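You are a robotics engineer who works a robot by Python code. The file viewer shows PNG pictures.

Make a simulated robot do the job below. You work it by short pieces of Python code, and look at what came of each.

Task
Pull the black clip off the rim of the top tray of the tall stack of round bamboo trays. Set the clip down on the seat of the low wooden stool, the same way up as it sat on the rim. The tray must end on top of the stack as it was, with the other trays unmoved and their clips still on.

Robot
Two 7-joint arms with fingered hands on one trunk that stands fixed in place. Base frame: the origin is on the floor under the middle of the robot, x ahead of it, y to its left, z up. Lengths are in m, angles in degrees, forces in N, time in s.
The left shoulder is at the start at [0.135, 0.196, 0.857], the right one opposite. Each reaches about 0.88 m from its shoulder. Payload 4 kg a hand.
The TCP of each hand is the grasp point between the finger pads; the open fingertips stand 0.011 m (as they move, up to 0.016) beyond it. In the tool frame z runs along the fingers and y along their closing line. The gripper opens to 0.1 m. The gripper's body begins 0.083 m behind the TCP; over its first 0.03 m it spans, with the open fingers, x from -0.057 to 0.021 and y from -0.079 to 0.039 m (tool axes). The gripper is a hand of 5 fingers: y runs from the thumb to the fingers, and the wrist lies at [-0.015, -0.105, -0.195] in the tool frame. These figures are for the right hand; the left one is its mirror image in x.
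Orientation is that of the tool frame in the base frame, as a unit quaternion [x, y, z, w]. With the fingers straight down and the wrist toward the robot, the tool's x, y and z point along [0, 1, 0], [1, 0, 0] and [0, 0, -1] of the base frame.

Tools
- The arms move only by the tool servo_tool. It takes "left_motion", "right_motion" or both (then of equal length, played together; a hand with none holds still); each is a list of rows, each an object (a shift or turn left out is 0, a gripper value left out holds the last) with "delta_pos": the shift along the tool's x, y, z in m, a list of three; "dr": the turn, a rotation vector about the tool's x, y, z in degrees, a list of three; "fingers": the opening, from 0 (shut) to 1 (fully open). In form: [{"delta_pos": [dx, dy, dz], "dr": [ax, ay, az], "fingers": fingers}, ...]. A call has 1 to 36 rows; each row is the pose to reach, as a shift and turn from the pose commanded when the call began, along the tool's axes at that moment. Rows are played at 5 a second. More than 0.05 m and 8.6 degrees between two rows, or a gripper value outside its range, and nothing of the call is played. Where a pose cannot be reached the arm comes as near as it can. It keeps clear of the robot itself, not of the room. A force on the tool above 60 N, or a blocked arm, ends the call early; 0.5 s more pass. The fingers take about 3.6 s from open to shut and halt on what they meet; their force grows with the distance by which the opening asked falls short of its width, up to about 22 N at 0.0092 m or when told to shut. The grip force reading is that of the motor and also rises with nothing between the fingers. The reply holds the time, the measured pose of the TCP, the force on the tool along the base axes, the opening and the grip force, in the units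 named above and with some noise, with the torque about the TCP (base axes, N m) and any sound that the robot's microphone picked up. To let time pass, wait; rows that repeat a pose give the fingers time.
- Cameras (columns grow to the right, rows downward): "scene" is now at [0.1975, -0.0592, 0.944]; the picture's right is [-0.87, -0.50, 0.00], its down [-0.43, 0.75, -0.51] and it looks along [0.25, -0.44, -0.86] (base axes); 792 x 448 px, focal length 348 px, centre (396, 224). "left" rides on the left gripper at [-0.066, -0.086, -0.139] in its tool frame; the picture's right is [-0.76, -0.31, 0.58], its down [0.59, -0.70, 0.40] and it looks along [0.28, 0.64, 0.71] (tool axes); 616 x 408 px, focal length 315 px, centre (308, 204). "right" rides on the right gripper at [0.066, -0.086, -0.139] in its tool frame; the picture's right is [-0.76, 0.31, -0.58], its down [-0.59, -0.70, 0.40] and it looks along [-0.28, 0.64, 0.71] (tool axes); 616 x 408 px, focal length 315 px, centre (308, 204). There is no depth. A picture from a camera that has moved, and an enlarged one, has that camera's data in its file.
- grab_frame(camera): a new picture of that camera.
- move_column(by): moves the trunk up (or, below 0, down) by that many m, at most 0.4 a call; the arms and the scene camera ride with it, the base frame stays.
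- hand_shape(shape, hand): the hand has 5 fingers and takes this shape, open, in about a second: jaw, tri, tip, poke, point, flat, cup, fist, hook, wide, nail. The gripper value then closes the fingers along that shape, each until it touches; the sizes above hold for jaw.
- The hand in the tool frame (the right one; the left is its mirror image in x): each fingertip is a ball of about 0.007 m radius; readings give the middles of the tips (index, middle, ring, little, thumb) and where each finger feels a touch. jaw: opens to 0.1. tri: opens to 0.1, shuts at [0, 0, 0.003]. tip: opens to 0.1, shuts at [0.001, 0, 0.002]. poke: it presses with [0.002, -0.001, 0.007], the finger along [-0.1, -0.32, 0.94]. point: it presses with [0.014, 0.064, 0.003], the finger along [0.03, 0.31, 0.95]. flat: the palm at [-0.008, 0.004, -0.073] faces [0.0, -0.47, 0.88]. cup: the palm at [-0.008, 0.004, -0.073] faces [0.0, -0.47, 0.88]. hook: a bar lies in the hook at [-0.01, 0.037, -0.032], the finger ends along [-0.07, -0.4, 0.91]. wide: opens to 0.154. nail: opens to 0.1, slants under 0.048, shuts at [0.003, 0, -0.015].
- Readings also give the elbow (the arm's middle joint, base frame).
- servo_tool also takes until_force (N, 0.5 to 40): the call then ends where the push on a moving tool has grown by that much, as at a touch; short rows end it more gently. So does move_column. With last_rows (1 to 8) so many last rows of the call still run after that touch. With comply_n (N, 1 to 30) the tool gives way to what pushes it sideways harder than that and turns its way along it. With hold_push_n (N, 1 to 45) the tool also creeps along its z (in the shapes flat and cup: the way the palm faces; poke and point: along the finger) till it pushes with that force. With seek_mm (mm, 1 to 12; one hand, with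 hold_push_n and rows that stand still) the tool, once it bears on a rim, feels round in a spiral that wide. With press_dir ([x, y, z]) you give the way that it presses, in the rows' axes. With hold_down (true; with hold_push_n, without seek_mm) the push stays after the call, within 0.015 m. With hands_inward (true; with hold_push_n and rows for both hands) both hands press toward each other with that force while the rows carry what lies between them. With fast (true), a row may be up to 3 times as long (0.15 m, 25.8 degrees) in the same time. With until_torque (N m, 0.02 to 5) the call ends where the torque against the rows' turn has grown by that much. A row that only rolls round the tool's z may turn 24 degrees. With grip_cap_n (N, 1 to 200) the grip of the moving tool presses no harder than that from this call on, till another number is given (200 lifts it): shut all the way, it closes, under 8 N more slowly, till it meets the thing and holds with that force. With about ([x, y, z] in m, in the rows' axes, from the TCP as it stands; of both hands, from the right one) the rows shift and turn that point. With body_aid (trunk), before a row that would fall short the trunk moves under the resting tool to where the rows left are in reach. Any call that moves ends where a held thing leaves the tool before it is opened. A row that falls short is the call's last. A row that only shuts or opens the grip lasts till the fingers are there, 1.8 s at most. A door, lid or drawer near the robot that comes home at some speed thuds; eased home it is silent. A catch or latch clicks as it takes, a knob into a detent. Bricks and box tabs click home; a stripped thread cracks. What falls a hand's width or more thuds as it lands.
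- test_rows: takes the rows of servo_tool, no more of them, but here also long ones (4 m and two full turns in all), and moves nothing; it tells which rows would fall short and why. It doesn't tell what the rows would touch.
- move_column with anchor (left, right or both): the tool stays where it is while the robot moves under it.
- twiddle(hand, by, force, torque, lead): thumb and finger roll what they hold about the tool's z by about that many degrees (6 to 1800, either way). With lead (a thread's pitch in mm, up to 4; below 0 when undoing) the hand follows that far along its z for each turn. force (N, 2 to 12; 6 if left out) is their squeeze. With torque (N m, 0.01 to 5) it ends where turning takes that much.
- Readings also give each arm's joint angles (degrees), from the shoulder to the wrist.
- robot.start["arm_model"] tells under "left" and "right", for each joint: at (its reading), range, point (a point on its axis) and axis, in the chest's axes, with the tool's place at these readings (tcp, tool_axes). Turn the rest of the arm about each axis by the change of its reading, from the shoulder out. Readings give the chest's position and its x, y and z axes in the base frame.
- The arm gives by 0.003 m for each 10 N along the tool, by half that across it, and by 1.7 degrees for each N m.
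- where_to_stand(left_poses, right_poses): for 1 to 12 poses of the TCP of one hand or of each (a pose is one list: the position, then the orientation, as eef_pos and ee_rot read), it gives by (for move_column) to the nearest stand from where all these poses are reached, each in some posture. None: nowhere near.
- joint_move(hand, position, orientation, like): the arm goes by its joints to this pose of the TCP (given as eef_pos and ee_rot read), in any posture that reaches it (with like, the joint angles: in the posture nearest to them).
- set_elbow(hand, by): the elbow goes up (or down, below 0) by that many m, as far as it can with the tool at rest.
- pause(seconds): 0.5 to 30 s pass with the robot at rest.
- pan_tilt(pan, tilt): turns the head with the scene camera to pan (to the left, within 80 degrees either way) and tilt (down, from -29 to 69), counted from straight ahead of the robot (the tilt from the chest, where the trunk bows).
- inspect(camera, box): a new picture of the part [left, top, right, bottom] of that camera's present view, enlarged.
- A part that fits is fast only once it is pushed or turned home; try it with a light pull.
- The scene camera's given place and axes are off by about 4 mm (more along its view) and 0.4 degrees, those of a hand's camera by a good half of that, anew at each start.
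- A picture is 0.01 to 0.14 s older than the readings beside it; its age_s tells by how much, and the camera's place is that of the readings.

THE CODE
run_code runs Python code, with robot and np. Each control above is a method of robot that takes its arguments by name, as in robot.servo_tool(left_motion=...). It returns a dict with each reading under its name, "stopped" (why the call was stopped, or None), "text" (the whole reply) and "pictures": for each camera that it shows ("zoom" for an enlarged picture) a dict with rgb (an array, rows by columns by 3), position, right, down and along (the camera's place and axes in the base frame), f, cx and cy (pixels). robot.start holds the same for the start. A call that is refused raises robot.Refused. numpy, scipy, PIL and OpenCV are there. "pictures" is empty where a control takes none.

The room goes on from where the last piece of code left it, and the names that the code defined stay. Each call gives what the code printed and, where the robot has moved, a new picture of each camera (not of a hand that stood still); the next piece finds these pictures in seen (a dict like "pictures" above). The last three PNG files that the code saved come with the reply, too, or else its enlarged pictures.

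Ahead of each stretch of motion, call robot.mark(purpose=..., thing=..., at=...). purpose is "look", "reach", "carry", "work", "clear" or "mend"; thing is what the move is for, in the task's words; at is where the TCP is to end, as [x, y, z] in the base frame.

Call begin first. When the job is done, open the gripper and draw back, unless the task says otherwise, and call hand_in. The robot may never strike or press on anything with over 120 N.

Request:
begin()

```text
The code runs in /workdir/runs/start0.
clock: 0.0
left_eef_pos: [0.3777, -0.0499, 0.4007]
left_ee_rot: [0.707, 0.708, 0.0, 0.0]
left_ft_force: [0.2, 0.8, -0.6]
left_moment: [0.01, -0.04, 0.02]
left_width: 0.0997
left_grip_force: 0.0
left_shape: jaw
left_fingertips: [[-0.0063, 0.055, -0.0004], [0.0111, 0.0575, 0.0041], [0.0286, 0.0574, 0.0002], [0.043, 0.0529, -0.0207], [-0.0003, -0.0584, 0.0033]]
left_joint angles: [7.5, 3.1, -50.1, 122.0, -36.2, -82.7, 43.1]
left_elbow: [0.0629, 0.1937, 0.5208]
right_eef_pos: [0.3124, -0.3633, 0.3857]
right_ee_rot: [0.706, 0.708, 0.001, 0.0]
right_ft_force: [0.4, -0.9, -0.2]
right_moment: [0.01, 0.02, 0.0]
right_width: 0.0998
right_grip_force: 0.1
right_shape: jaw
right_fingertips: [[0.0056, 0.0551, 0.0005], [-0.0106, 0.0569, 0.0045], [-0.0278, 0.0579, 0.0012], [-0.0433, 0.053, -0.0205], [-0.0005, -0.0578, 0.0029]]
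right_joint angles: [-38.0, 36.6, 20.6, 129.3, 27.7, -36.0, 15.6]
right_elbow: [-0.087, -0.4098, 0.7006]
trunk travel left (down, up): [-0.061, 0.686]
chest position: [0.116, 0.0005, 0.8646]
chest axes: [[0.922, 0.0001, -0.3873], [0.0, 1.0, 0.0001], [0.3873, -0.0001, 0.922]]
head pan, tilt: [-60.1, 59.3]
at 0 s; pictures: scene, right, left
```

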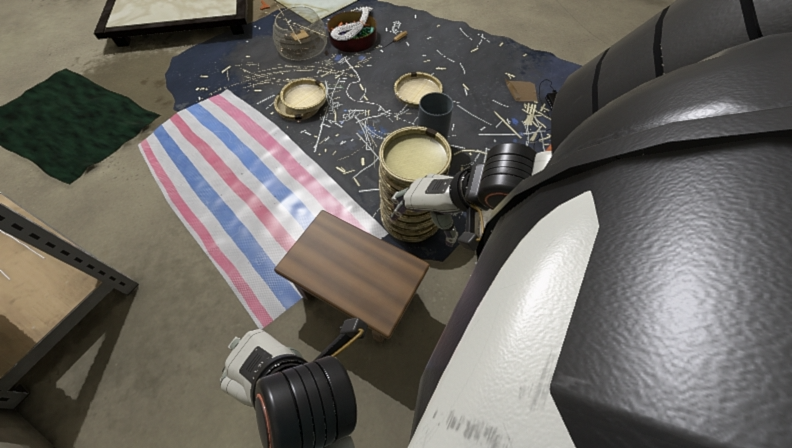

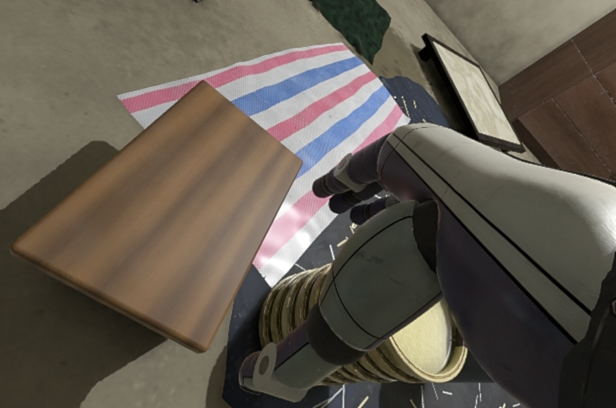

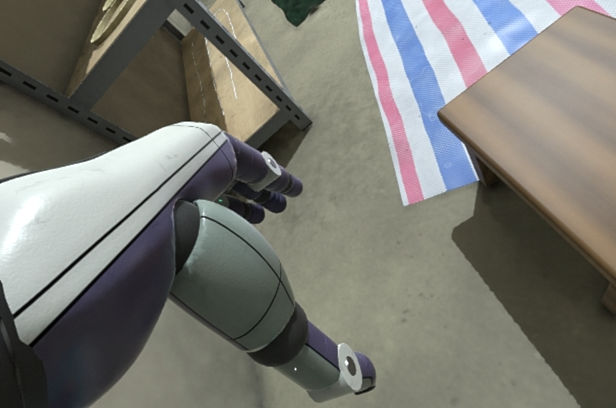

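```python
from PIL import Image
import json
print(robot.start.keys())
for k,p in robot.start['pictures'].items():
    print(k,{a:b for a,b in p.items() if a!='rgb'})
print(robot.start['arm_model'])
z1=robot.inspect(camera='scene',box=[360,100,480,250])
z2=robot.inspect(camera='scene',box=[400,110,460,155])
for z in (z1,z2):
    print(z['text']); print({a:b for a,b in z['pictures']['zoom'].items() if a!='rgb'}, z['pictures']['zoom']['rgb'].shape)
```

```text
dict_keys(['stopped', 'text', 'clock', 'left_eef_pos', 'left_ee_rot', 'left_ft_force', 'left_moment', 'left_width', 'left_grip_force', 'left_shape', 'left_fingertips', 'left_joint angles', 'left_elbow', 'right_eef_pos', 'right_ee_rot', 'right_ft_force', 'right_moment', 'right_width', 'right_grip_force', 'right_shape', 'right_fingertips', 'right_joint angles', 'right_elbow', 'trunk travel left (down, up)', 'chest position', 'chest axes', 'head pan, tilt', 'pictures', 'arm_model'])
scene {'position': array([ 0.1975, -0.0592,  0.944 ]), 'right': array([-8.673e-01, -4.978e-01,  2.000e-04]), 'down': array([-0.428 ,  0.7454, -0.511 ]), 'along': array([ 0.2542, -0.4433, -0.8596]), 'f': 348.4, 'cx': 396.0, 'cy': 224.0, 'age_s': 0.015}
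right {'position': array([ 0.2253, -0.2968,  0.5237]), 'right': array([ 0.3078, -0.7566,  0.5769]), 'down': array([-0.7031, -0.5894, -0.3979]), 'along': array([ 0.6411, -0.2831, -0.7133]), 'f': 314.9, 'cx': 308.0, 'cy': 204.0, 'age_s': 0.042}
left {'position': array([ 0.2911, -0.1168,  0.5404]), 'right': array([-0.3079, -0.7558, -0.578 ]), 'down': array([-0.7033,  0.59  , -0.3967]), 'along': array([ 0.6408,  0.2844, -0.7131]), 'f': 314.9, 'cx': 308.0, 'cy': 204.0, 'age_s': 0.038}
{'left': {'at': [7.47, 3.12, -50.1, 122.05, -36.2, -82.68, 43.14], 'range': [[-66.0, 170.0], [-23.0, 147.0], [-147.0, 147.0], [2.0, 144.0], [-164.0, 164.0], [-115.0, 115.0], [-172.0, 172.0]], 'point': [[0.0196, 0.1253, 0.0002], [0.0196, 0.1963, 0.0002], [0.033, 0.2019, -0.1018], [0.0838, 0.1916, -0.3383], [0.1456, 0.1119, -0.3063], [0.2478, -0.0342, -0.1854], [0.2954, -0.0342, -0.2131]], 'axis': [[-0.0001, -1.0, 0.0001], [0.9915, 0.0, 0.1304], [-0.1302, -0.0543, 0.99], [-0.7562, -0.6404, -0.1346], [-0.4745, 0.6782, -0.5612], [-0.344, -0.7297, -0.591], [-0.8641, -0.0002, 0.5033]], 'slides': [False, False, False, False, False, False, False], 'tcp': [0.4203, -0.0491, -0.3244], 'tool_axes': [[-0.0002, 1.0, 0.0001], [0.922, 0.0002, 0.3872], [0.3872, 0.0002, -0.922]]}, 'right': {'at': [-38.0, 36.57, 20.57, 129.26, 27.68, -36.04, 15.55], 'range': [[-66.0, 170.0], [-23.0, 147.0], [-147.0, 147.0], [2.0, 144.0], [-164.0, 164.0], [-115.0, 115.0], [-172.0, 172.0]], 'point': [[0.0196, -0.1251, 0.0002], [0.0196, -0.1961, 0.0002], [-0.0313, -0.2574, -0.065], [-0.1237, -0.4091, -0.2295], [-0.0189, -0.4126, -0.244], [0.1931, -0.3784, -0.2263], [0.2406, -0.3784, -0.254]], 'axis': [[-0.0001, -1.0, 0.0001], [-0.7882, 0.0001, 0.6154], [-0.4943, -0.5958, -0.633], [0.0662, -0.7519, 0.656], [0.9839, 0.1585, 0.0823], [0.1357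, -0.9631, 0.2324], [0.8639, 0.0001, -0.5037]], 'slides': [False, False, False, False, False, False, False], 'tcp': [0.3655, -0.3634, -0.3654], 'tool_axes': [[-0.0007, 1.0, -0.0009], [0.9222, 0.001, 0.3868], [0.3868, -0.0006, -0.9222]]}}
2.99 times; it has an f, cx and cy of its own
{'position': array([ 0.1975, -0.0592,  0.944 ]), 'right': array([-8.673e-01, -4.978e-01,  2.000e-04]), 'down': array([-0.428 ,  0.7454, -0.511 ]), 'along': array([ 0.2542, -0.4433, -0.8596]), 'f': 1040.5, 'cx': 324.3, 'cy': 370.3, 'age_s': 0.015} (448, 792, 3)
9.95 times; it has an f, cx and cy of its own
{'position': array([ 0.1975, -0.0592,  0.944 ]), 'right': array([-8.673e-01, -4.978e-01,  2.000e-04]), 'down': array([-0.428 ,  0.7454, -0.511 ]), 'along': array([ 0.2542, -0.4433, -0.8596]), 'f': 3468.3, 'cx': 57.5, 'cy': 1134.9, 'age_s': 0.015} (448, 792, 3)
at 0 s; pictures: 002_zoom.png, 003_zoom.png
```

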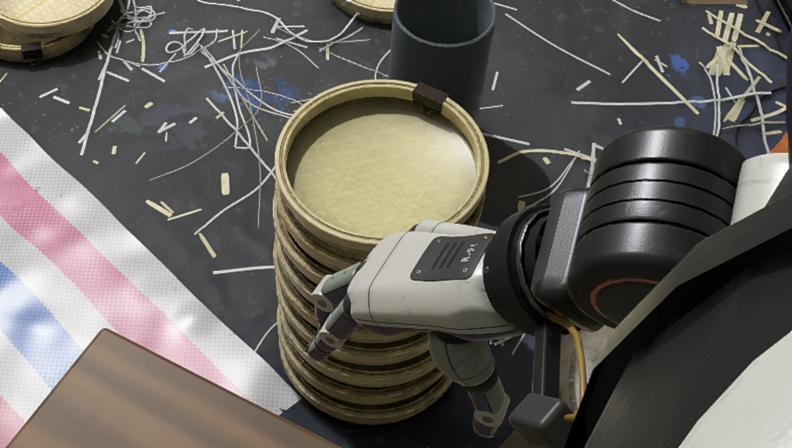

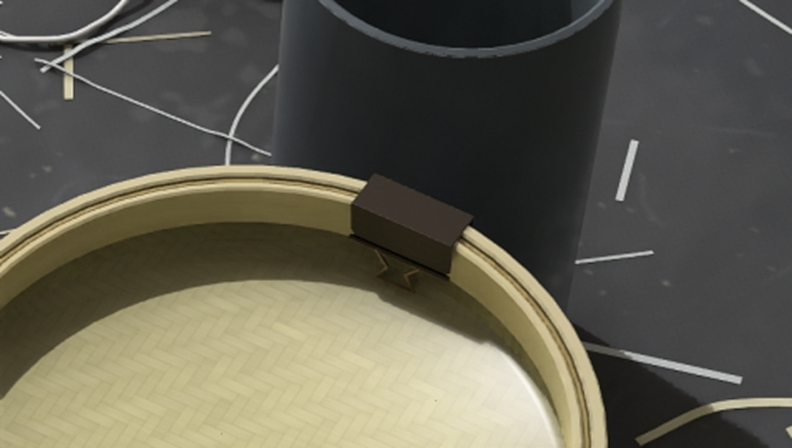

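```python
def Z(cam,box,name=None):
    z=robot.inspect(camera=cam,box=box)['pictures']['zoom']
    if name: Image.fromarray(z['rgb']).save(name)
    return z
zA=z1['pictures']['zoom']; zB=z2['pictures']['zoom']
zR=Z('right',[240,240,490,405],'a.png')
zC=Z('scene',[260,60,460,130],'b.png')
zD=Z('scene',[416,120,448,145],'c.png')
for z in (zR,zC,zD): print(z['f'],z['cx'],z['cy'])
```

```text
775.8 167.6 -88.0
1379.6 538.6 734.8
5574.0 -180.0 1688.0
at 0 s; pictures: a.png, b.png, c.png
```

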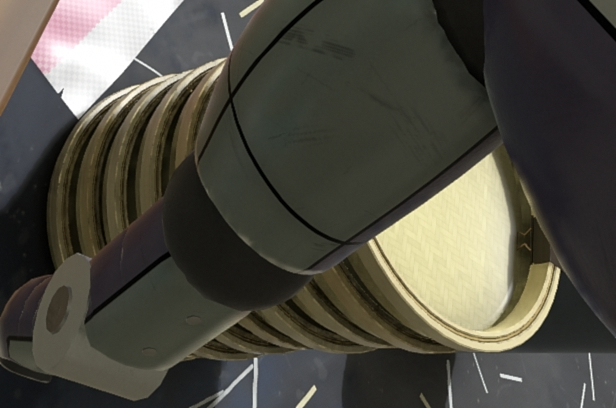

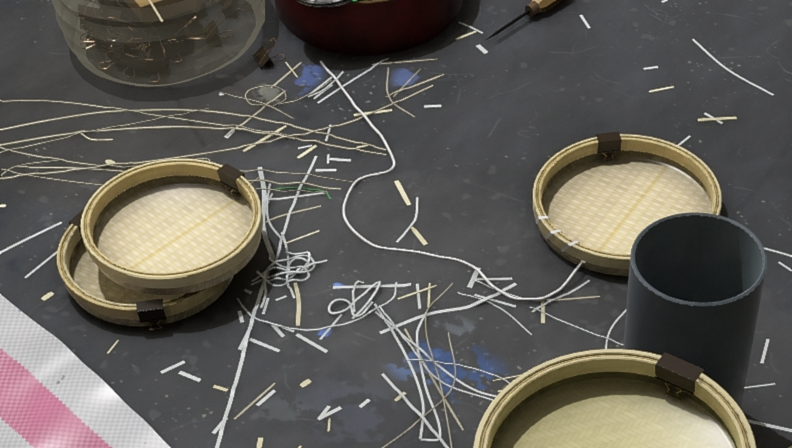

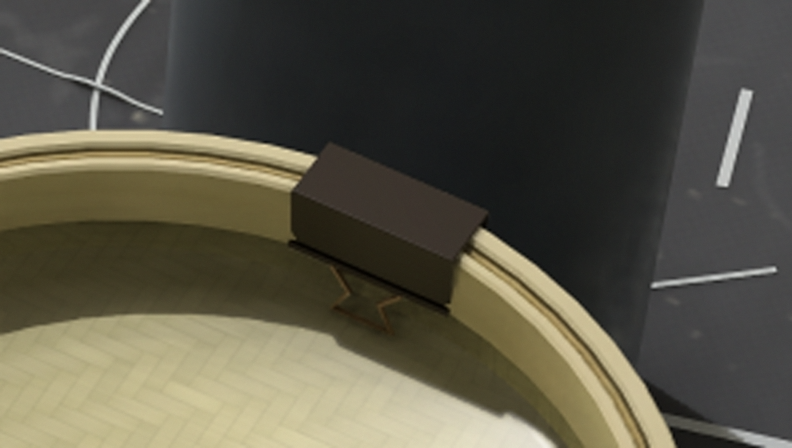

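```python
zR2=Z('right',[425,305,485,365],'a.png')
zR3=Z('right',[375,295,485,395],'b.png')
def ray(p,u,v):
    d=p['along']+p['right']*(u-p['cx'])/p['f']+p['down']*(v-p['cy'])/p['f']
    return p['position'],d/np.linalg.norm(d)
def onz(p,u,v,z):
    o,d=ray(p,u,v); return o+d*(z-o[2])/d[2]
def tri(*rs):
    A=np.zeros((3,3));b=np.zeros(3)
    for o,d in rs:
        M=np.eye(3)-np.outer(d,d);A+=M;b+=M@o
    x=np.linalg.solve(A,b)
    return x,[np.linalg.norm(np.cross(x-o,d)) for o,d in rs]
def proj(p,x):
    r=np.asarray(x)-p['position']
    z=r@p['along']
    return np.stack([p['cx']+p['f']*(r@p['right'])/z,p['cy']+p['f']*(r@p['down'])/z],-1)
np.set_printoptions(precision=4,suppress=True)
print(tri(ray(zR,526,238),ray(zD,366,306)))
S=robot.start['pictures']
print('stool', tri(ray(S['scene'],323,210),ray(S['right'],302,162)), tri(ray(S['scene'],275,269),ray(S['right'],203,80),ray(S['left'],438,112)),tri(ray(S['scene'],429,264),ray(S['right'],205,351)),tri(ray(S['scene'],388,337),ray(S['right'],11,250)),sep='\n')
im=np.clip((zR2['rgb']/255.)**0.55*255,0,255).astype(np.uint8); Image.fromarray(im).save('a.png')
```

```text
(array([ 0.4681, -0.7303,  0.2196]), [np.float64(0.002407643973985783), np.float64(0.002407643973985656)])
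stool
(array([ 0.6182, -0.4006,  0.1632]), [np.float64(0.00178879475051528), np.float64(0.0017887947505152962)])
(array([ 0.612 , -0.2039,  0.1701]), [np.float64(0.00319277117809526), np.float64(0.0026455160517486996), np.float64(0.0024956430352564497)])
(array([ 0.2983, -0.4004,  0.1664]), [np.float64(0.003502758392734829), np.float64(0.003502758392734632)])
(array([ 0.2967, -0.2031,  0.1647]), [np.float64(0.003647373194020289), np.float64(0.003647373194020197)])
at 0 s; pictures: b.png, a.png
```

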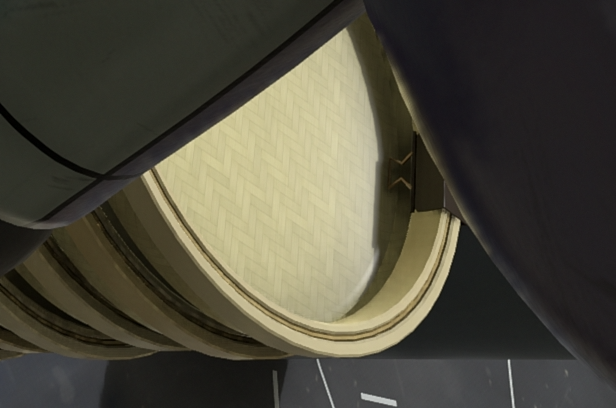

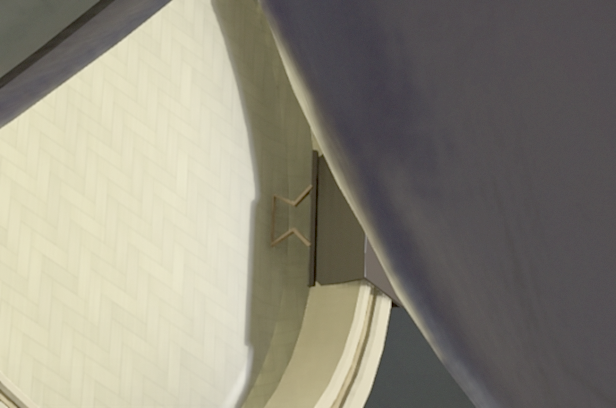

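```python
# clip corners
pairs={'bottom inner -x':((449,311),(312,286)),'bottom inner +x':((290,241),(315,151)),'top inner -x':((454,262),(364,279)),'wire-x':((387,331),(273,245)),'wire+x':((334,309),(275,196))}
for k,(a,b) in pairs.items(): print(k,tri(ray(zD,*a),ray(zR2,*b)))
for z in (0.24,0.245,0.25):
    print(z,[onz(zD,u,v,z) for u,v in [(292,191),(330,142),(489,214),(454,262)]])
zE=Z('scene',[370,115,460,195],'a.png'); print(zE['f'],zE['cx'],zE['cy'])
zF=Z('scene',[370,160,460,250],'b.png')
```

```text
bottom inner -x (array([ 0.4552, -0.7381,  0.218 ]), [np.float64(0.0026129372154484096), np.float64(0.0026129372154484005)])
bottom inner +x (array([ 0.4881, -0.7399,  0.2173]), [np.float64(0.0023750233710707384), np.float64(0.0023750233710708242)])
top inner -x (array([ 0.4544, -0.7354,  0.2326]), [np.float64(0.0026160264028486364), np.float64(0.002616026402848588)])
wire-x (array([ 0.4664, -0.7388,  0.207 ]), [np.float64(0.0030065486563334008), np.float64(0.0030065486563335166)])
wire+x (array([ 0.4767, -0.7369,  0.2089]), [np.float64(0.002606199006480513), np.float64(0.00260619900648038)])
0.24 [array([ 0.4857, -0.7274,  0.24  ]), array([ 0.4854, -0.7414,  0.24  ]), array([ 0.4534, -0.7396,  0.24  ]), array([ 0.4535, -0.7263,  0.24  ])]
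0.245 [array([ 0.4836, -0.7227,  0.245 ]), array([ 0.4833, -0.7365,  0.245 ]), array([ 0.4515, -0.7348,  0.245 ]), array([ 0.4517, -0.7215,  0.245 ])]
0.25 [array([ 0.4816, -0.7179,  0.25  ]), array([ 0.4813, -0.7317,  0.25  ]), array([ 0.4497, -0.7299,  0.25  ]), array([ 0.4499, -0.7168,  0.25  ])]
1950.9 289.6 610.4
at 0 s; pictures: a.png, b.png
```

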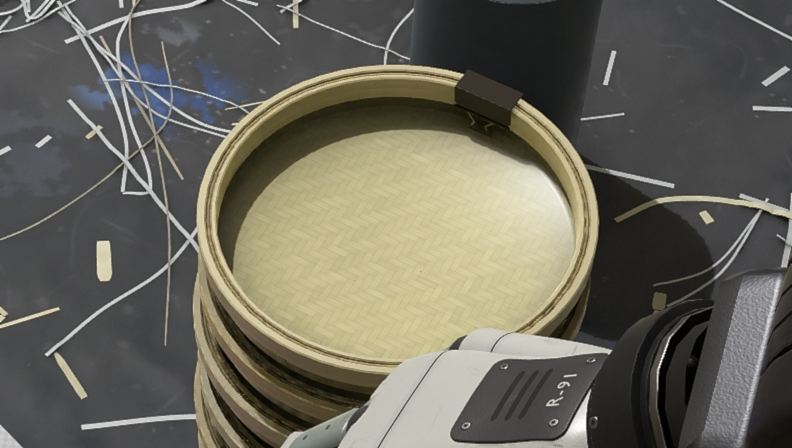

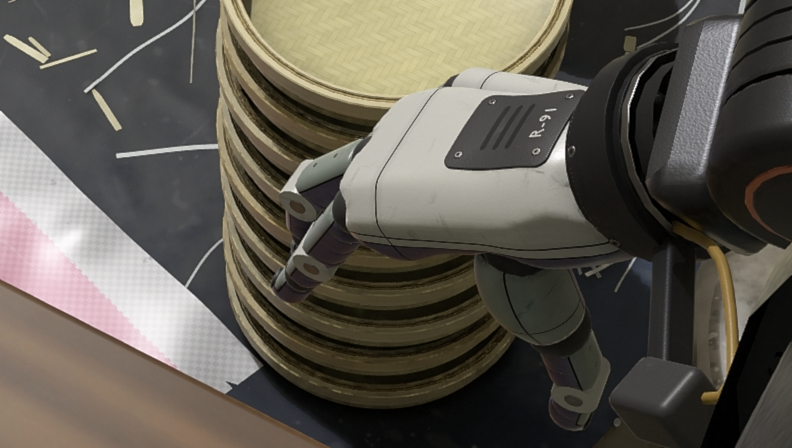

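```python
from scipy.optimize import least_squares
from scipy.spatial.transform import Rotation as Rot
# dark groove of rim top, points in zE
pts=[(390,72),(300,94),(245,135),(213,190),(211,240),(240,300),(300,345),(370,364),(530,325),(570,280),(590,225),(580,168),(545,120)]
for z in (0.225,0.232,0.24):
    P=np.array([onz(zE,u,v,z) for u,v in pts])[:,:2]
    r=least_squares(lambda c:np.linalg.norm(P-c[:2],axis=1)-c[2],[.47,-.64,.1]);print(z,r.x,np.round(r.fun*1000,1))
P=np.array([onz(zF,u,v,0.002) for u,v in [(229,300),(260,360),(320,398),(385,408),(450,396),(500,362)]])[:,:2]
r=least_squares(lambda c:np.linalg.norm(P-c[:2],axis=1)-c[2],[.47,-.64,.1]);print('bottom',r.x,r.fun)
# cylinder
for z in (0.15,0.2,0.25):
  print('cyl',z,[onz(zC,u,v,z) for u,v in [(630,255),(764,262),(697,213),(697,303)]])
def Rdown(yaw):  # tool y pointing at base azimuth yaw
    R0=np.array([[0,1,0],[1,0,0],[0,0,-1.]]).T
    return Rot.from_euler('z',yaw,degrees=True).as_matrix()@R0
def pose(p,R): return [float(x) for x in p]+[float(x) for x in Rot.from_matrix(R).as_quat()]
for yaw in (0,-45,-90):
    print(yaw,robot.where_to_stand(right_poses=[pose([0.47,-0.742,0.226],Rdown(yaw))])['text'])
for yaw in (-45,-70,-90):
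    print(yaw,robot.where_to_stand(left_poses=[pose([0.47,-0.56,0.232],Rdown(yaw))])['text'])
```

```text
0.225 [ 0.4763 -0.6531  0.0937] [ 1.1 -0.9 -2.2 -1.2 -0.2  1.4  2.1  1.3 -1.6 -2.8 -1.1  0.9  3.1]
0.232 [ 0.4736 -0.6473  0.0928] [ 1.1 -0.8 -2.2 -1.2 -0.2  1.4  2.1  1.3 -1.6 -2.8 -1.   0.9  3.1]
0.24 [ 0.4705 -0.6407  0.0917] [ 1.1 -0.8 -2.2 -1.2 -0.2  1.3  2.1  1.3 -1.6 -2.7 -1.   0.9  3. ]
bottom [ 0.4497 -0.5992  0.0984] [-0.0004  0.0007  0.0001 -0.0007  0.0001  0.0002]
cyl 0.15 [array([ 0.5999, -0.9157,  0.15  ]), array([ 0.4982, -0.9642,  0.15  ]), array([ 0.5747, -0.9915,  0.15  ]), array([ 0.525 , -0.8919,  0.15  ])]
cyl 0.2 [array([ 0.5746, -0.8617,  0.2   ]), array([ 0.4792, -0.9072,  0.2   ]), array([ 0.5509, -0.9328,  0.2   ]), array([ 0.5044, -0.8395,  0.2   ])]
cyl 0.25 [array([ 0.5492, -0.8078,  0.25  ]), array([ 0.4603, -0.8502,  0.25  ]), array([ 0.5272, -0.8741,  0.25  ]), array([ 0.4838, -0.787 ,  0.25  ])]
0 by: None
-45 by: None
-90 by: None
-45 by: None
-70 by: None
-90 by: None
at 0 s; pictures: scene
```

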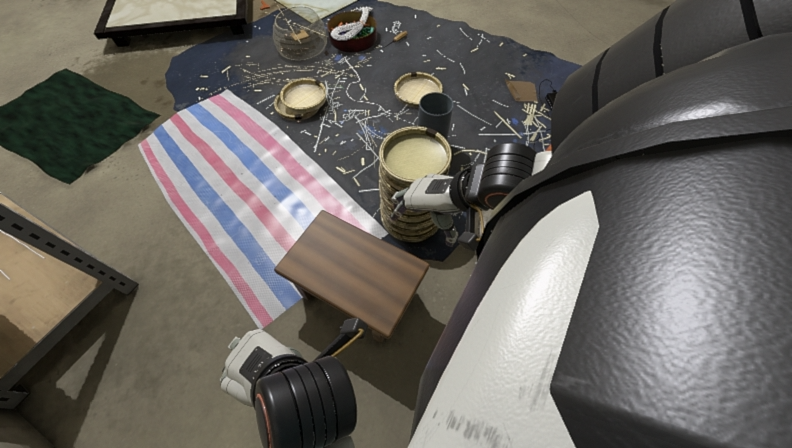

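```python
import cv2
def circ(c,r,z,n=100):
    t=np.linspace(0,2*np.pi,n);return np.stack([c[0]+r*np.cos(t),c[1]+r*np.sin(t),np.full(n,z)],1)
def draw(p,curves,name,s=1.5,gamma=1):
    im=np.clip((p['rgb']/255.)**gamma*255,0,255).astype(np.uint8)
    im=cv2.resize(im,None,fx=s,fy=s,interpolation=cv2.INTER_CUBIC)
    cols=[(255,0,0),(0,255,0),(0,128,255),(255,0,255),(0,255,255),(255,255,0)]
    for i,c in enumerate(curves):
        uv=proj(p,np.atleast_2d(c))*s-0.5
        if len(uv)==1: cv2.circle(im,tuple(np.round(uv[0]*16).astype(int)),48,cols[i%6],1,cv2.LINE_AA,4)
        else: cv2.polylines(im,[np.round(uv*16).astype(np.int32)],False,cols[i%6],1,cv2.LINE_AA,4)
    Image.fromarray(im).save(name)
cs=[circ([.4497,-.5992],.0984,.002),circ([.4736,-.6473],.0928,.232),circ([.4497,-.5992],.087,.29)]
draw(zA,cs,'a.png');draw(zR,cs,'b.png')
```

```text
at 0 s; pictures: a.png, b.png
```

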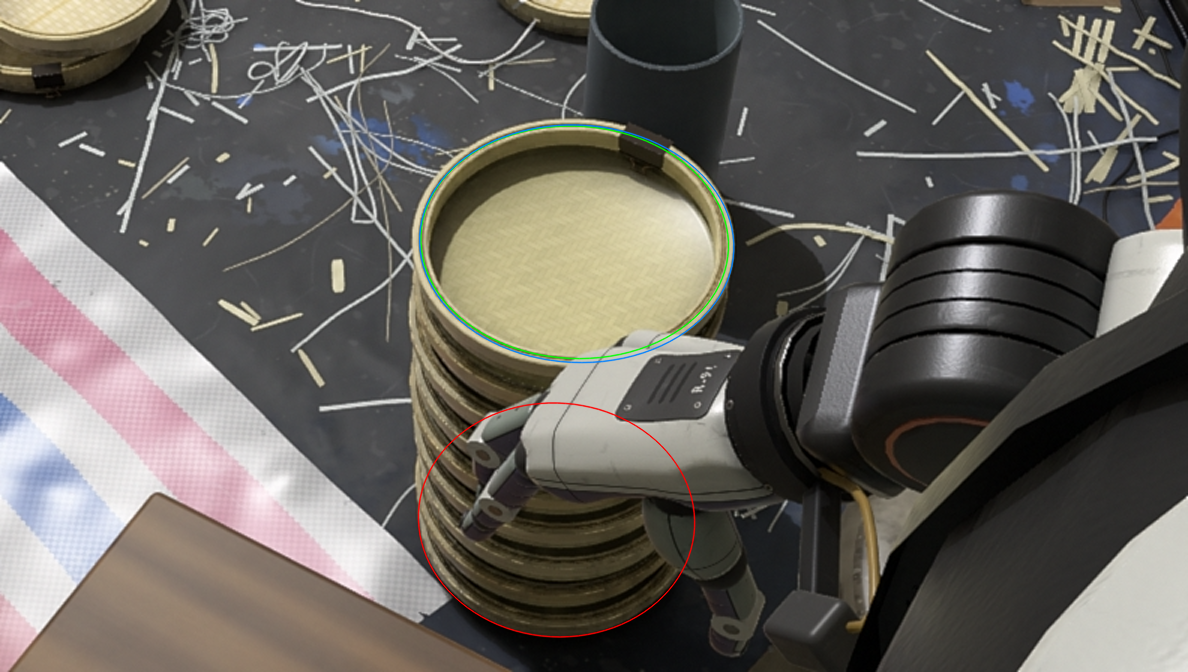

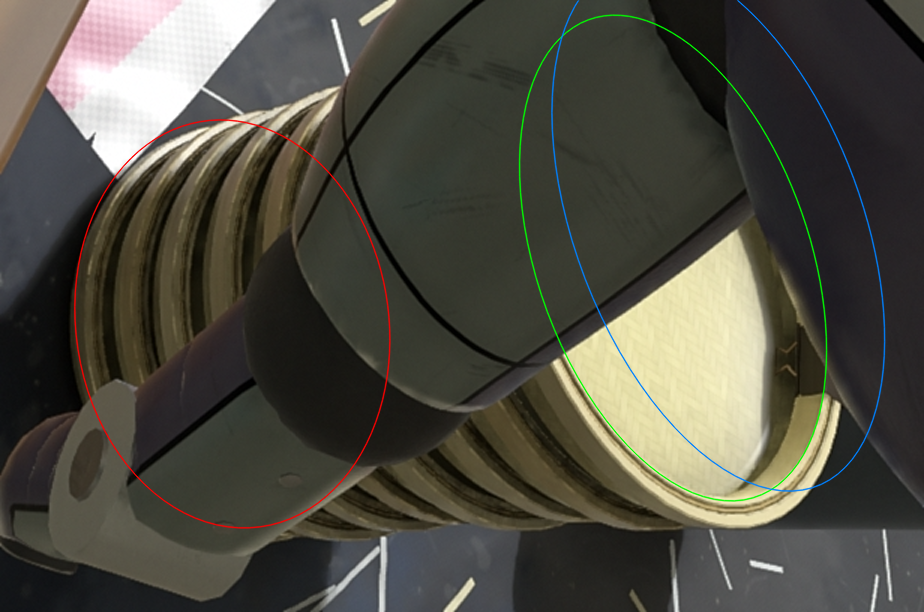

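```python
zG=Z('scene',[240,190,450,345],'a.png')
zH=Z('right',[180,220,360,408],'b.png')
zI=Z('right',[100,30,420,240],'c.png')
for z in (zG,zH,zI): print(z['f'],z['cx'],z['cy'])
```

```text
1006.9 543.4 98.3
683.3 390.5 -34.7
606.1 400.4 336.8
at 0 s; pictures: a.png, b.png, c.png
```

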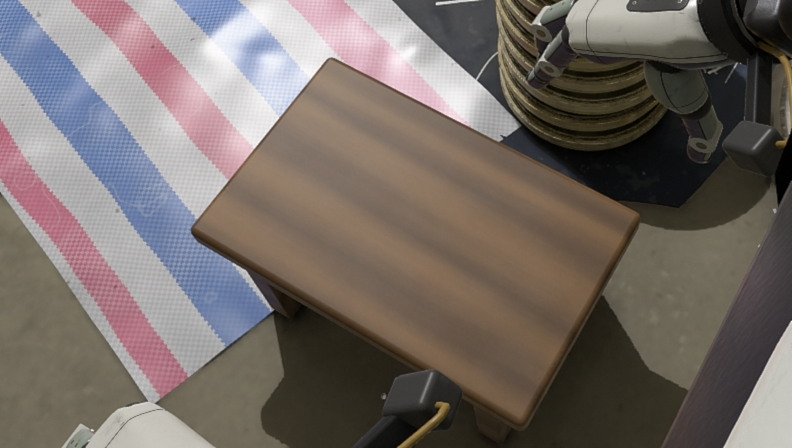

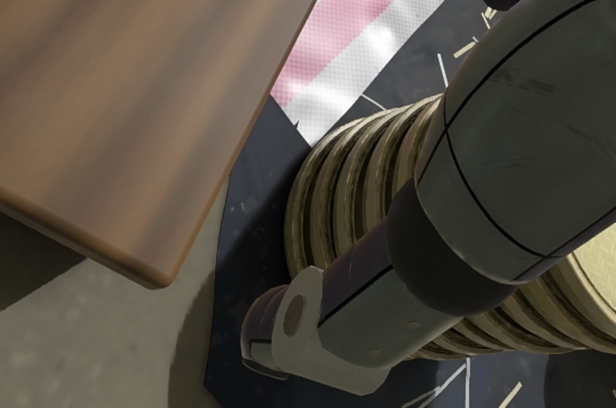

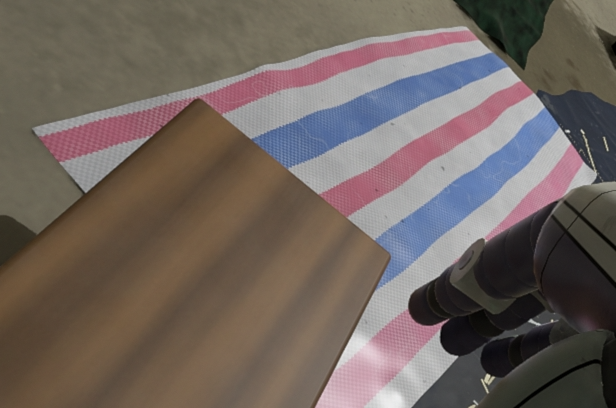

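```python
feat=[ # (list of (cam, pic, u,v), z or None)
 ([('s',zG,679,207),('r',zH,204,384)],0.001),
 ([('s',zG,503,137),('r',zH,297,124)],0.002),
 ([('s',zG,153,405),('r',zI,32,129),('l',S['left'],403,206)],0.002),
 ([('s',S['scene'],139,143),('r',zI,464,26)],0.002),
 ([('s',zG,331,57),('r',zI,391,255),('l',S['left'],577,5)],None),
 ([('s',zG,191,231),('r',zI,197,97),('l',S['left'],437,112)],None),
 ([('s',zD,449,311),('r',zR2,312,286)],None),
 ([('s',zD,290,241),('r',zR2,315,151)],None),
 ([('s',zD,454,262),('r',zR2,364,279)],None),
 ([('s',zF,117,155),('r',zH,439,54)],0.003),
]
for obs,z in feat: print(tri(*[ray(p,u,v) for c,p,u,v in obs]),z)
def adj(p,d):
    q=dict(p);R=Rot.from_rotvec(d[3:]).as_matrix()
    q['position']=p['position']+d[:3]
    for k in('right','down','along'):q[k]=R@p[k]
    return q
X0=np.array([tri(*[ray(p,u,v) for c,p,u,v in obs])[0] for obs,z in feat])
def res(x):
    D={'s':x[:6],'r':x[6:12],'l':x[12:18]};X=x[18:].reshape(-1,3);r=[]
    r+=list(D['s'][:3]/.004)+list(D['s'][3:]/np.radians(.35))
    for k in 'rl': r+=list(D[k][:3]/.002)+list(D[k][3:]/np.radians(.2))
    for (obs,z),P in zip(feat,X):
        for c,p,u,v in obs: r+=list((proj(adj(p,D[c]),P)-[u,v])/max(1.5,p['f']/1500))
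        if z is not None: r.append((P[2]-z)/.002)
    return np.array(r)
sol=least_squares(res,np.r_[np.zeros(18),X0.ravel()])
print(sol.cost,sol.x[:18].reshape(3,6),sol.x[18:].reshape(-1,3),sep='\n')
C=np.linalg.inv(sol.jac.T@sol.jac);print(np.sqrt(np.diag(C))[18:].reshape(-1,3))
Ds=sol.x[:6];Dr=sol.x[6:12]
```

```text
(array([ 0.29  , -0.5102, -0.0175]), [np.float64(0.0034160643692975885), np.float64(0.003416064369297488)]) 0.001
(array([ 0.4996, -0.4965, -0.0322]), [np.float64(0.0008863425384207709), np.float64(0.0008863425384208044)]) 0.002
(array([ 0.6275, -0.0797, -0.01  ]), [np.float64(0.00248625412602895), np.float64(0.0022083503047975973), np.float64(0.0002847318620859287)]) 0.002
(array([ 1.4794, -0.3756, -0.0165]), [np.float64(0.006856919092152456), np.float64(0.006856919092152573)]) 0.002
(array([ 0.614 , -0.4003,  0.169 ]), [np.float64(0.0033408024623624425), np.float64(0.0016202814260952675), np.float64(0.0037355603649845393)]) None
(array([ 0.6132, -0.2022,  0.1693]), [np.float64(0.0028767084636860504), np.float64(0.0025689576221532852), np.float64(0.002942350854714752)]) None
(array([ 0.4552, -0.7381,  0.218 ]), [np.float64(0.0026129372154484096), np.float64(0.0026129372154484005)]) None
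(array([ 0.4881, -0.7399,  0.2173]), [np.float64(0.0023750233710707384), np.float64(0.0023750233710708242)]) None
(array([ 0.4544, -0.7354,  0.2326]), [np.float64(0.0026160264028486364), np.float64(0.002616026402848588)]) None
(array([ 0.6611, -0.6116, -0.0284]), [np.float64(0.00029859020537620026), np.float64(0.00029859020537637075)]) 0.003
3.756895771001034
[[-0.0015 -0.0009 -0.001   0.      0.0044 -0.002 ]
 [ 0.0001  0.0001  0.0004  0.001  -0.0017 -0.0005]
 [ 0.0003  0.0002  0.0001 -0.0011  0.      0.001 ]]
[[ 0.2853 -0.5019  0.0011]
 [ 0.4829 -0.4829  0.0021]
 [ 0.6182 -0.0824  0.0019]
 [ 1.4379 -0.3694  0.0019]
 [ 0.606  -0.3966  0.1768]
 [ 0.6057 -0.2019  0.1764]
 [ 0.4465 -0.7258  0.2283]
 [ 0.4784 -0.7269  0.2281]
 [ 0.446  -0.7237  0.2421]
 [ 0.638  -0.5937  0.0029]]
[[0.0022 0.0026 0.002 ]
 [0.0026 0.0027 0.002 ]
 [0.0029 0.0023 0.0019]
 [0.0094 0.0046 0.002 ]
 [0.0037 0.0027 0.0038]
 [0.0034 0.002  0.0033]
 [0.0033 0.0056 0.0042]
 [0.0034 0.0053 0.004 ]
 [0.0032 0.0055 0.004 ]
 [0.0032 0.0031 0.0019]]
at 0 s; pictures: none, as the robot has not moved
```

```python
from scipy.ndimage import map_coordinates, gaussian_filter
zJ=Z('scene',[376,124,456,186]); 
Image.fromarray(cv2.resize(zJ['rgb'],None,fx=2,fy=2,interpolation=cv2.INTER_CUBIC)).save('a.png')
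zK=Z('right',[375,295,485,395])
Image.fromarray(cv2.resize(zK['rgb'],None,fx=2,fy=2,interpolation=cv2.INTER_CUBIC)).save('b.png')
zL=Z('scene',[374,160,424,200])
Image.fromarray(cv2.resize(np.clip((zL['rgb']/255.)**0.7*255,0,255).astype(np.uint8),None,fx=1.5,fy=1.5,interpolation=cv2.INTER_CUBIC)).save('c.png')
```

```text
at 0 s; pictures: a.png, b.png, c.png
```

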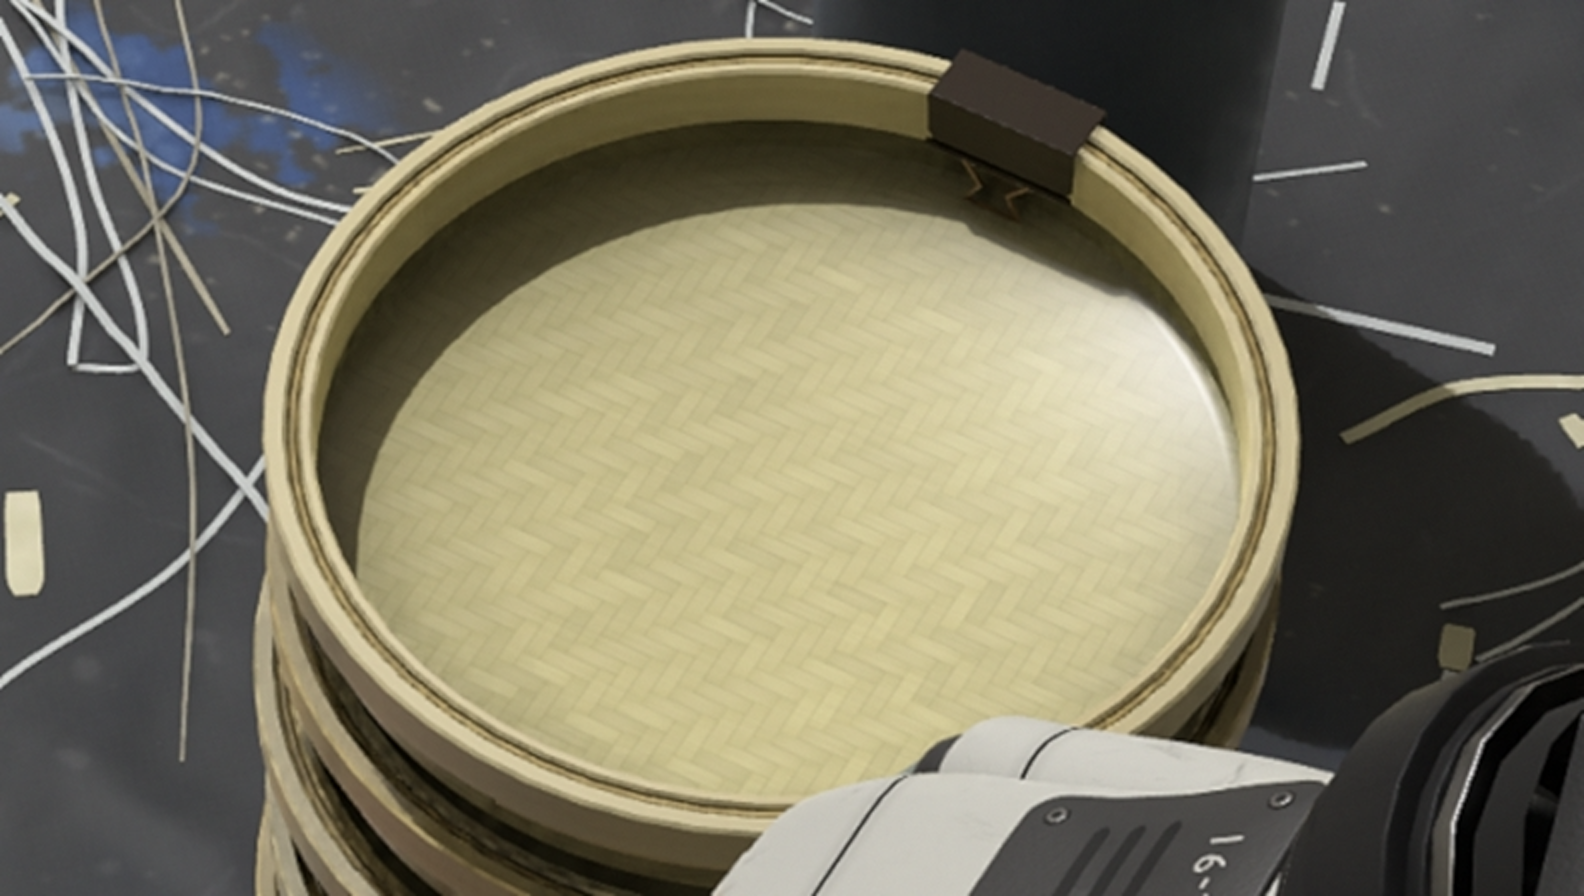

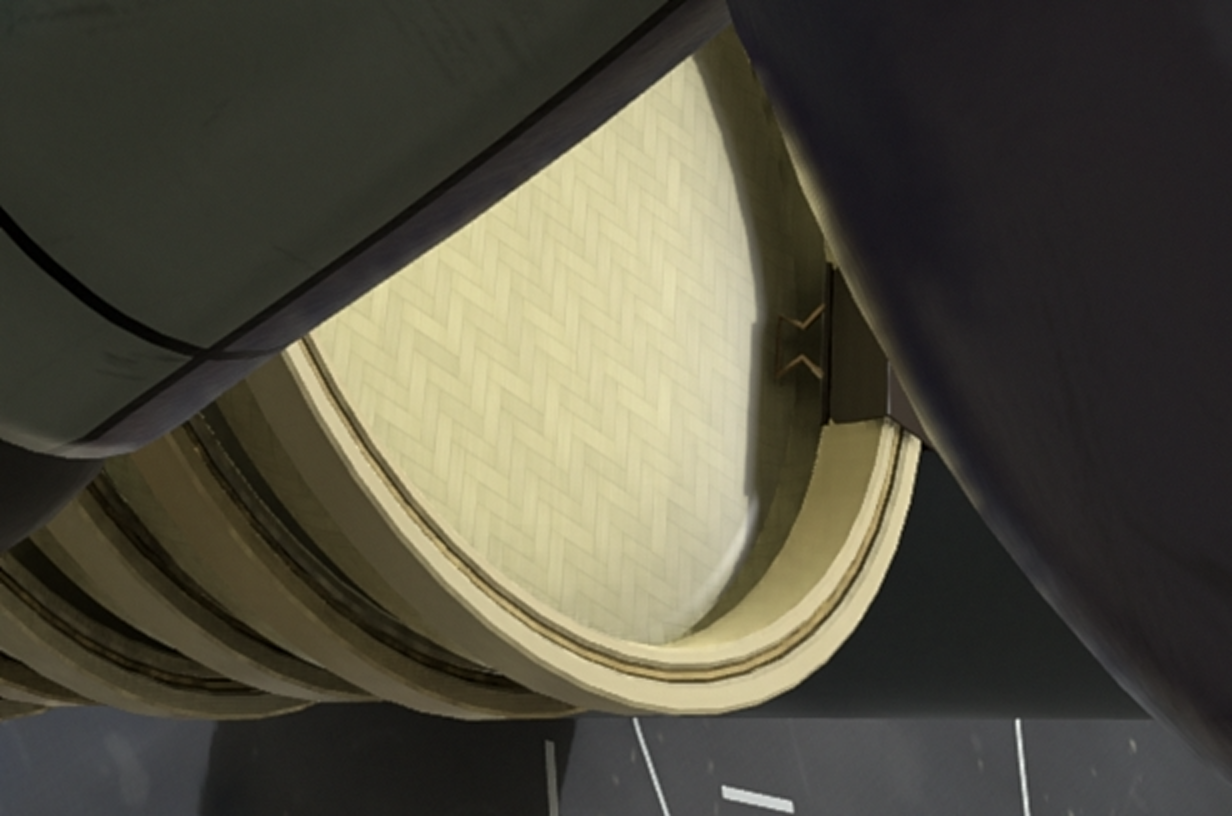

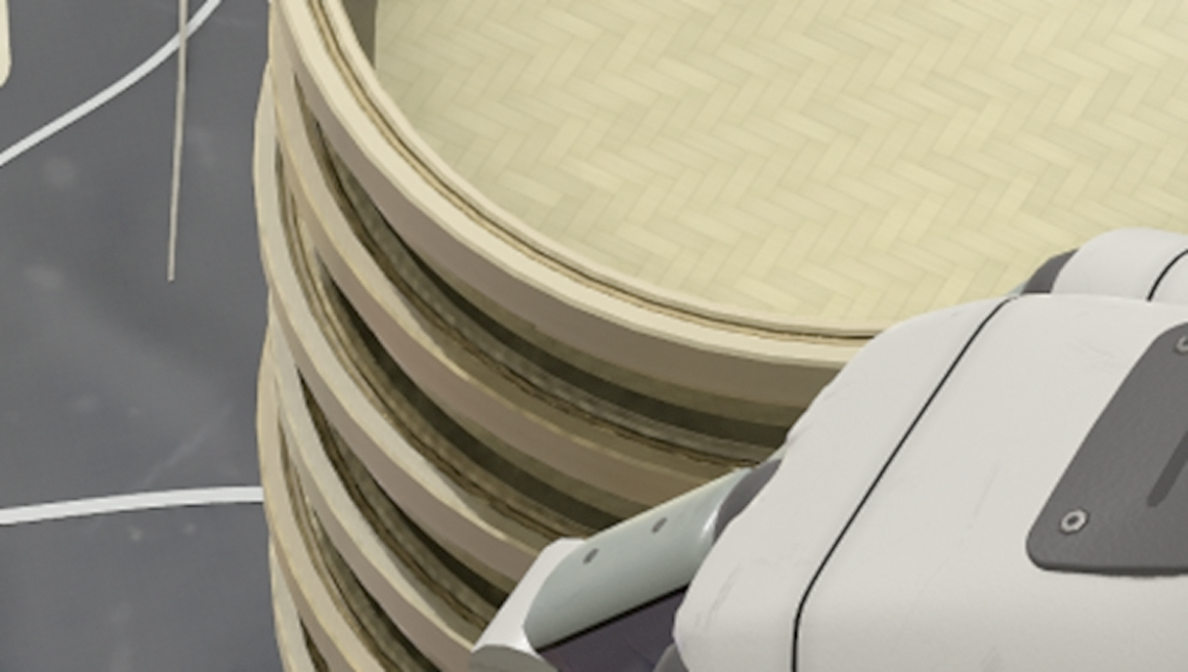

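```python
pJ=np.array([(780,56),(900,68),(660,64),(560,94),(470,143),(400,198),(340,268),(303,345),(290,430),(299,510),(335,600),(400,683),(480,744),(580,788),(680,808),(760,810),(1120,714),(1190,650),(1245,565),(1272,480),(1268,390),(1235,300),(1180,222),(1110,160)])/2
pK=np.array([(306,340),(350,425),(410,515),(480,583),(560,640),(640,671),(720,674),(790,644),(850,580),(885,500),(897,440)])/2
def frame(ax,ay): return Rot.from_rotvec([ax,ay,0]).as_matrix()
def circres(c,p,pts):
    R=frame(c[3],c[4]);n=R[:,2];r=[]
    t=np.linspace(0,2*np.pi,1441)
    X=c[:3]+c[5]*(np.outer(np.cos(t),R[:,0])+np.outer(np.sin(t),R[:,1]))
    uv=proj(p,X);tg=np.gradient(uv,axis=0);tg/=np.linalg.norm(tg,axis=1)[:,None]
    for q in pts:
        i=np.argmin(((uv-q)**2).sum(1));d=q-uv[i];r.append(d[0]*tg[i,1]-d[1]*tg[i,0])
    return np.array(r)
f=lambda c:np.r_[circres(c,adj(zJ,Ds),pJ),circres(c,adj(zK,Dr),pK)]
r=least_squares(f,[.466,-.638,.241,0,0,.092],x_scale=[1,1,1,10,10,1]);print(r.x,np.degrees(r.x[3:5]),np.round(r.fun,1))
rim0=r.x.copy()
def Rt(yaw,pitch=0,roll=0):
    # pitch>0: fingers lean toward tool y (away from the wrist)
    return Rdown(yaw)@Rot.from_euler('x',-pitch,degrees=True).as_matrix()@Rot.from_euler('y',roll,degrees=True).as_matrix()
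for yaw in (0,-45,-90):
  for pit in (0,15,30):
    print('R clip',yaw,pit,robot.where_to_stand(right_poses=[pose([0.462,-0.73,0.236],Rt(yaw,pit))])['text'],'| near rim',robot.where_to_stand(right_poses=[pose([0.43,-0.555,0.245],Rt(yaw,pit))])['text'])
for y in (-0.3,-0.4,-0.45,-0.5,-0.55):
  print('L',y,[robot.where_to_stand(left_poses=[pose([0.44,y,0.255],Rt(-72,pit))])['text'] for pit in (0,15,30)])
```

```text
[ 0.4659 -0.6408  0.2374 -0.034   0.0139  0.0909] [-1.9496  0.7989] [-0.9 -0.9 -2.3 -1.4  0.7  1.2  0.7  0.5  1.1  0.9 -0.4 -1.9 -2.6 -1.8
  0.7  3.7 -0.2 -0.3 -0.5 -1.6 -0.4  0.9  1.1  0.9  2.7  0.8 -1.7 -0.4
 -0.4 -0.1  0.   0.7  0.3  0.   0.5]
R clip 0 0 by: None | near rim by: 0.0
R clip 0 15 by: None | near rim by: 0.0
R clip 0 30 by: None | near rim by: None
R clip -45 0 by: None | near rim by: 0.0
R clip -45 15 by: None | near rim by: 0.0
R clip -45 30 by: None | near rim by: 0.0
R clip -90 0 by: None | near rim by: 0.0
R clip -90 15 by: None | near rim by: 0.0
R clip -90 30 by: None | near rim by: 0.0
L -0.3 ['by: None', 'by: 0.0', 'by: None']
L -0.4 ['by: None', 'by: None', 'by: None']
L -0.45 ['by: None', 'by: None', 'by: None']
L -0.5 ['by: None', 'by: None', 'by: None']
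L -0.55 ['by: None', 'by: None', 'by: None']
at 0 s; pictures: scene
```

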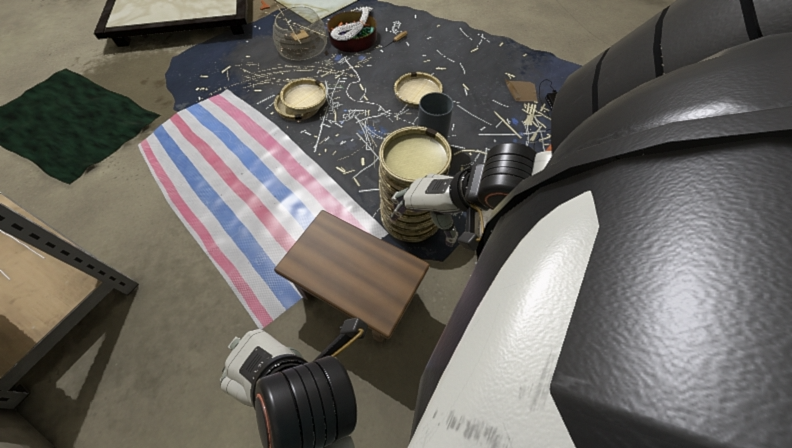

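```python
def ZG(cam,box,name,g=0.6,s=1.0):
    z=Z(cam,box);im=np.clip((z['rgb']/255.)**g*255,0,255).astype(np.uint8)
    if s!=1: im=cv2.resize(im,None,fx=s,fy=s,interpolation=cv2.INTER_CUBIC)
    Image.fromarray(im).save(name);return z
_=ZG('scene',[308,64,346,94],'a.png')
_=ZG('scene',[270,88,322,124],'b.png')
_=ZG('scene',[270,20,335,65],'c.png')
```

```text
at 0 s; pictures: a.png, b.png, c.png
```

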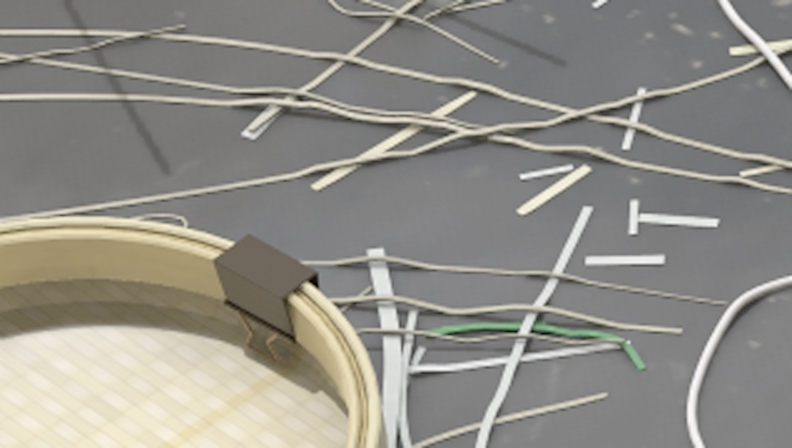

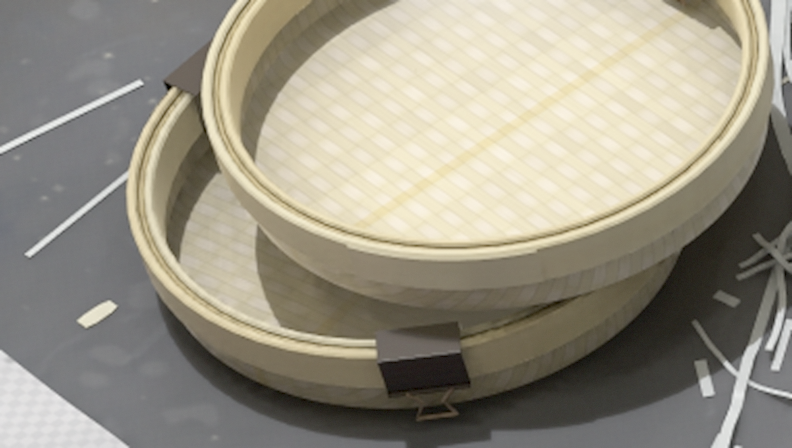

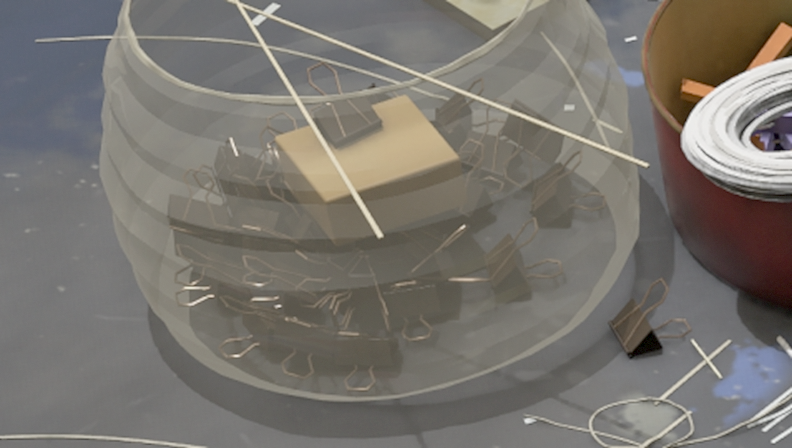

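```python
from scipy.spatial.transform import Slerp
st=robot.start
cmd={h:(np.array(st[h+'_eef_pos']),Rot.from_quat(st[h+'_ee_rot']).as_matrix()) for h in('left','right')}
def mkrows(h,poses,fingers=None):
    p0,R0=cmd[h];rows=[]
    for i,(p,R) in enumerate(poses):
        r={'delta_pos':[float(v) for v in R0.T@(np.array(p)-p0)],'dr':[float(v) for v in Rot.from_matrix(R0.T@R).as_rotvec(degrees=True)]}
        if fingers is not None: r['fingers']=float(fingers[i] if np.ndim(fingers) else fingers)
        rows.append(r)
    return rows
for tgt,R in [([0.462,-0.731,0.234],Rt(-90)),([0.462,-0.731,0.234],Rt(-90,15)),([0.462,-0.731,0.234],Rt(-90,10,15)),([0.462,-0.731,0.30],Rt(-90))]:
    print(robot.test_rows(right_motion=mkrows('right',[([0.44,-0.62,0.33],Rt(-75)),(tgt,R)]))['text'])
# cylinder by tangent planes
def hline(p,u,v):
    o,d=ray(p,u,v);d=d[:2]/np.linalg.norm(d[:2]);n=np.array([-d[1],d[0]]);return n,n@o[:2]
L1=hline(adj(zB,Ds),277,100);L2=hline(adj(zB,Ds),596,140);L3=hline(adj(zK,Dr),500,358.5)
A=np.array([[*L1[0],1],[*L2[0],-1],[*L3[0],-1]]);print(np.linalg.solve(A,[L1[1],L2[1],L3[1]]))
for z in (0.15,0.2,0.25): print(z,np.mean([onz(adj(zC,Ds),u,v,z) for u,v in [(630,255),(764,262),(697,213),(697,303)]],0))
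```

```text
right hand would fall short: row 2 (row 2: the arm is stretched; short by 0.019 m and 2.0 degrees; the last pose is in reach with the trunk moved by -0.05 m; with body_aid the robot looks for a place from which the rows are in reach)
right fingertips at the last pose, as now bent (base frame): [[0.466, -0.787, 0.234], [0.449, -0.789, 0.23], [0.432, -0.789, 0.234], [0.417, -0.785, 0.255], [0.461, -0.674, 0.231]]
right hand would fall short: row 2 (row 2: the arm is stretched; short by 0.012 m and 2.0 degrees; the last pose is in reach with the trunk moved by -0.05 m; with body_aid the robot looks for a place from which the rows are in reach)
right fingertips at the last pose, as now bent (base frame): [[0.466, -0.785, 0.249], [0.449, -0.788, 0.245], [0.432, -0.787, 0.249], [0.417, -0.777, 0.268], [0.46, -0.676, 0.216]]
every row is in reach
right fingertips at the last pose, as now bent (base frame): [[0.466, -0.786, 0.245], [0.451, -0.789, 0.238], [0.433, -0.789, 0.237], [0.413, -0.782, 0.253], [0.461, -0.675, 0.221]]
every row is in reach
right fingertips at the last pose, as now bent (base frame): [[0.466, -0.787, 0.3], [0.449, -0.789, 0.296], [0.432, -0.789, 0.3], [0.417, -0.784, 0.321], [0.461, -0.674, 0.297]]
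[ 0.5289 -0.9111  0.0548]
0.15 [ 0.5416 -0.9395  0.15  ]
0.2 [ 0.5198 -0.884   0.2   ]
0.25 [ 0.498  -0.8286  0.25  ]
at 0 s; pictures: scene
```

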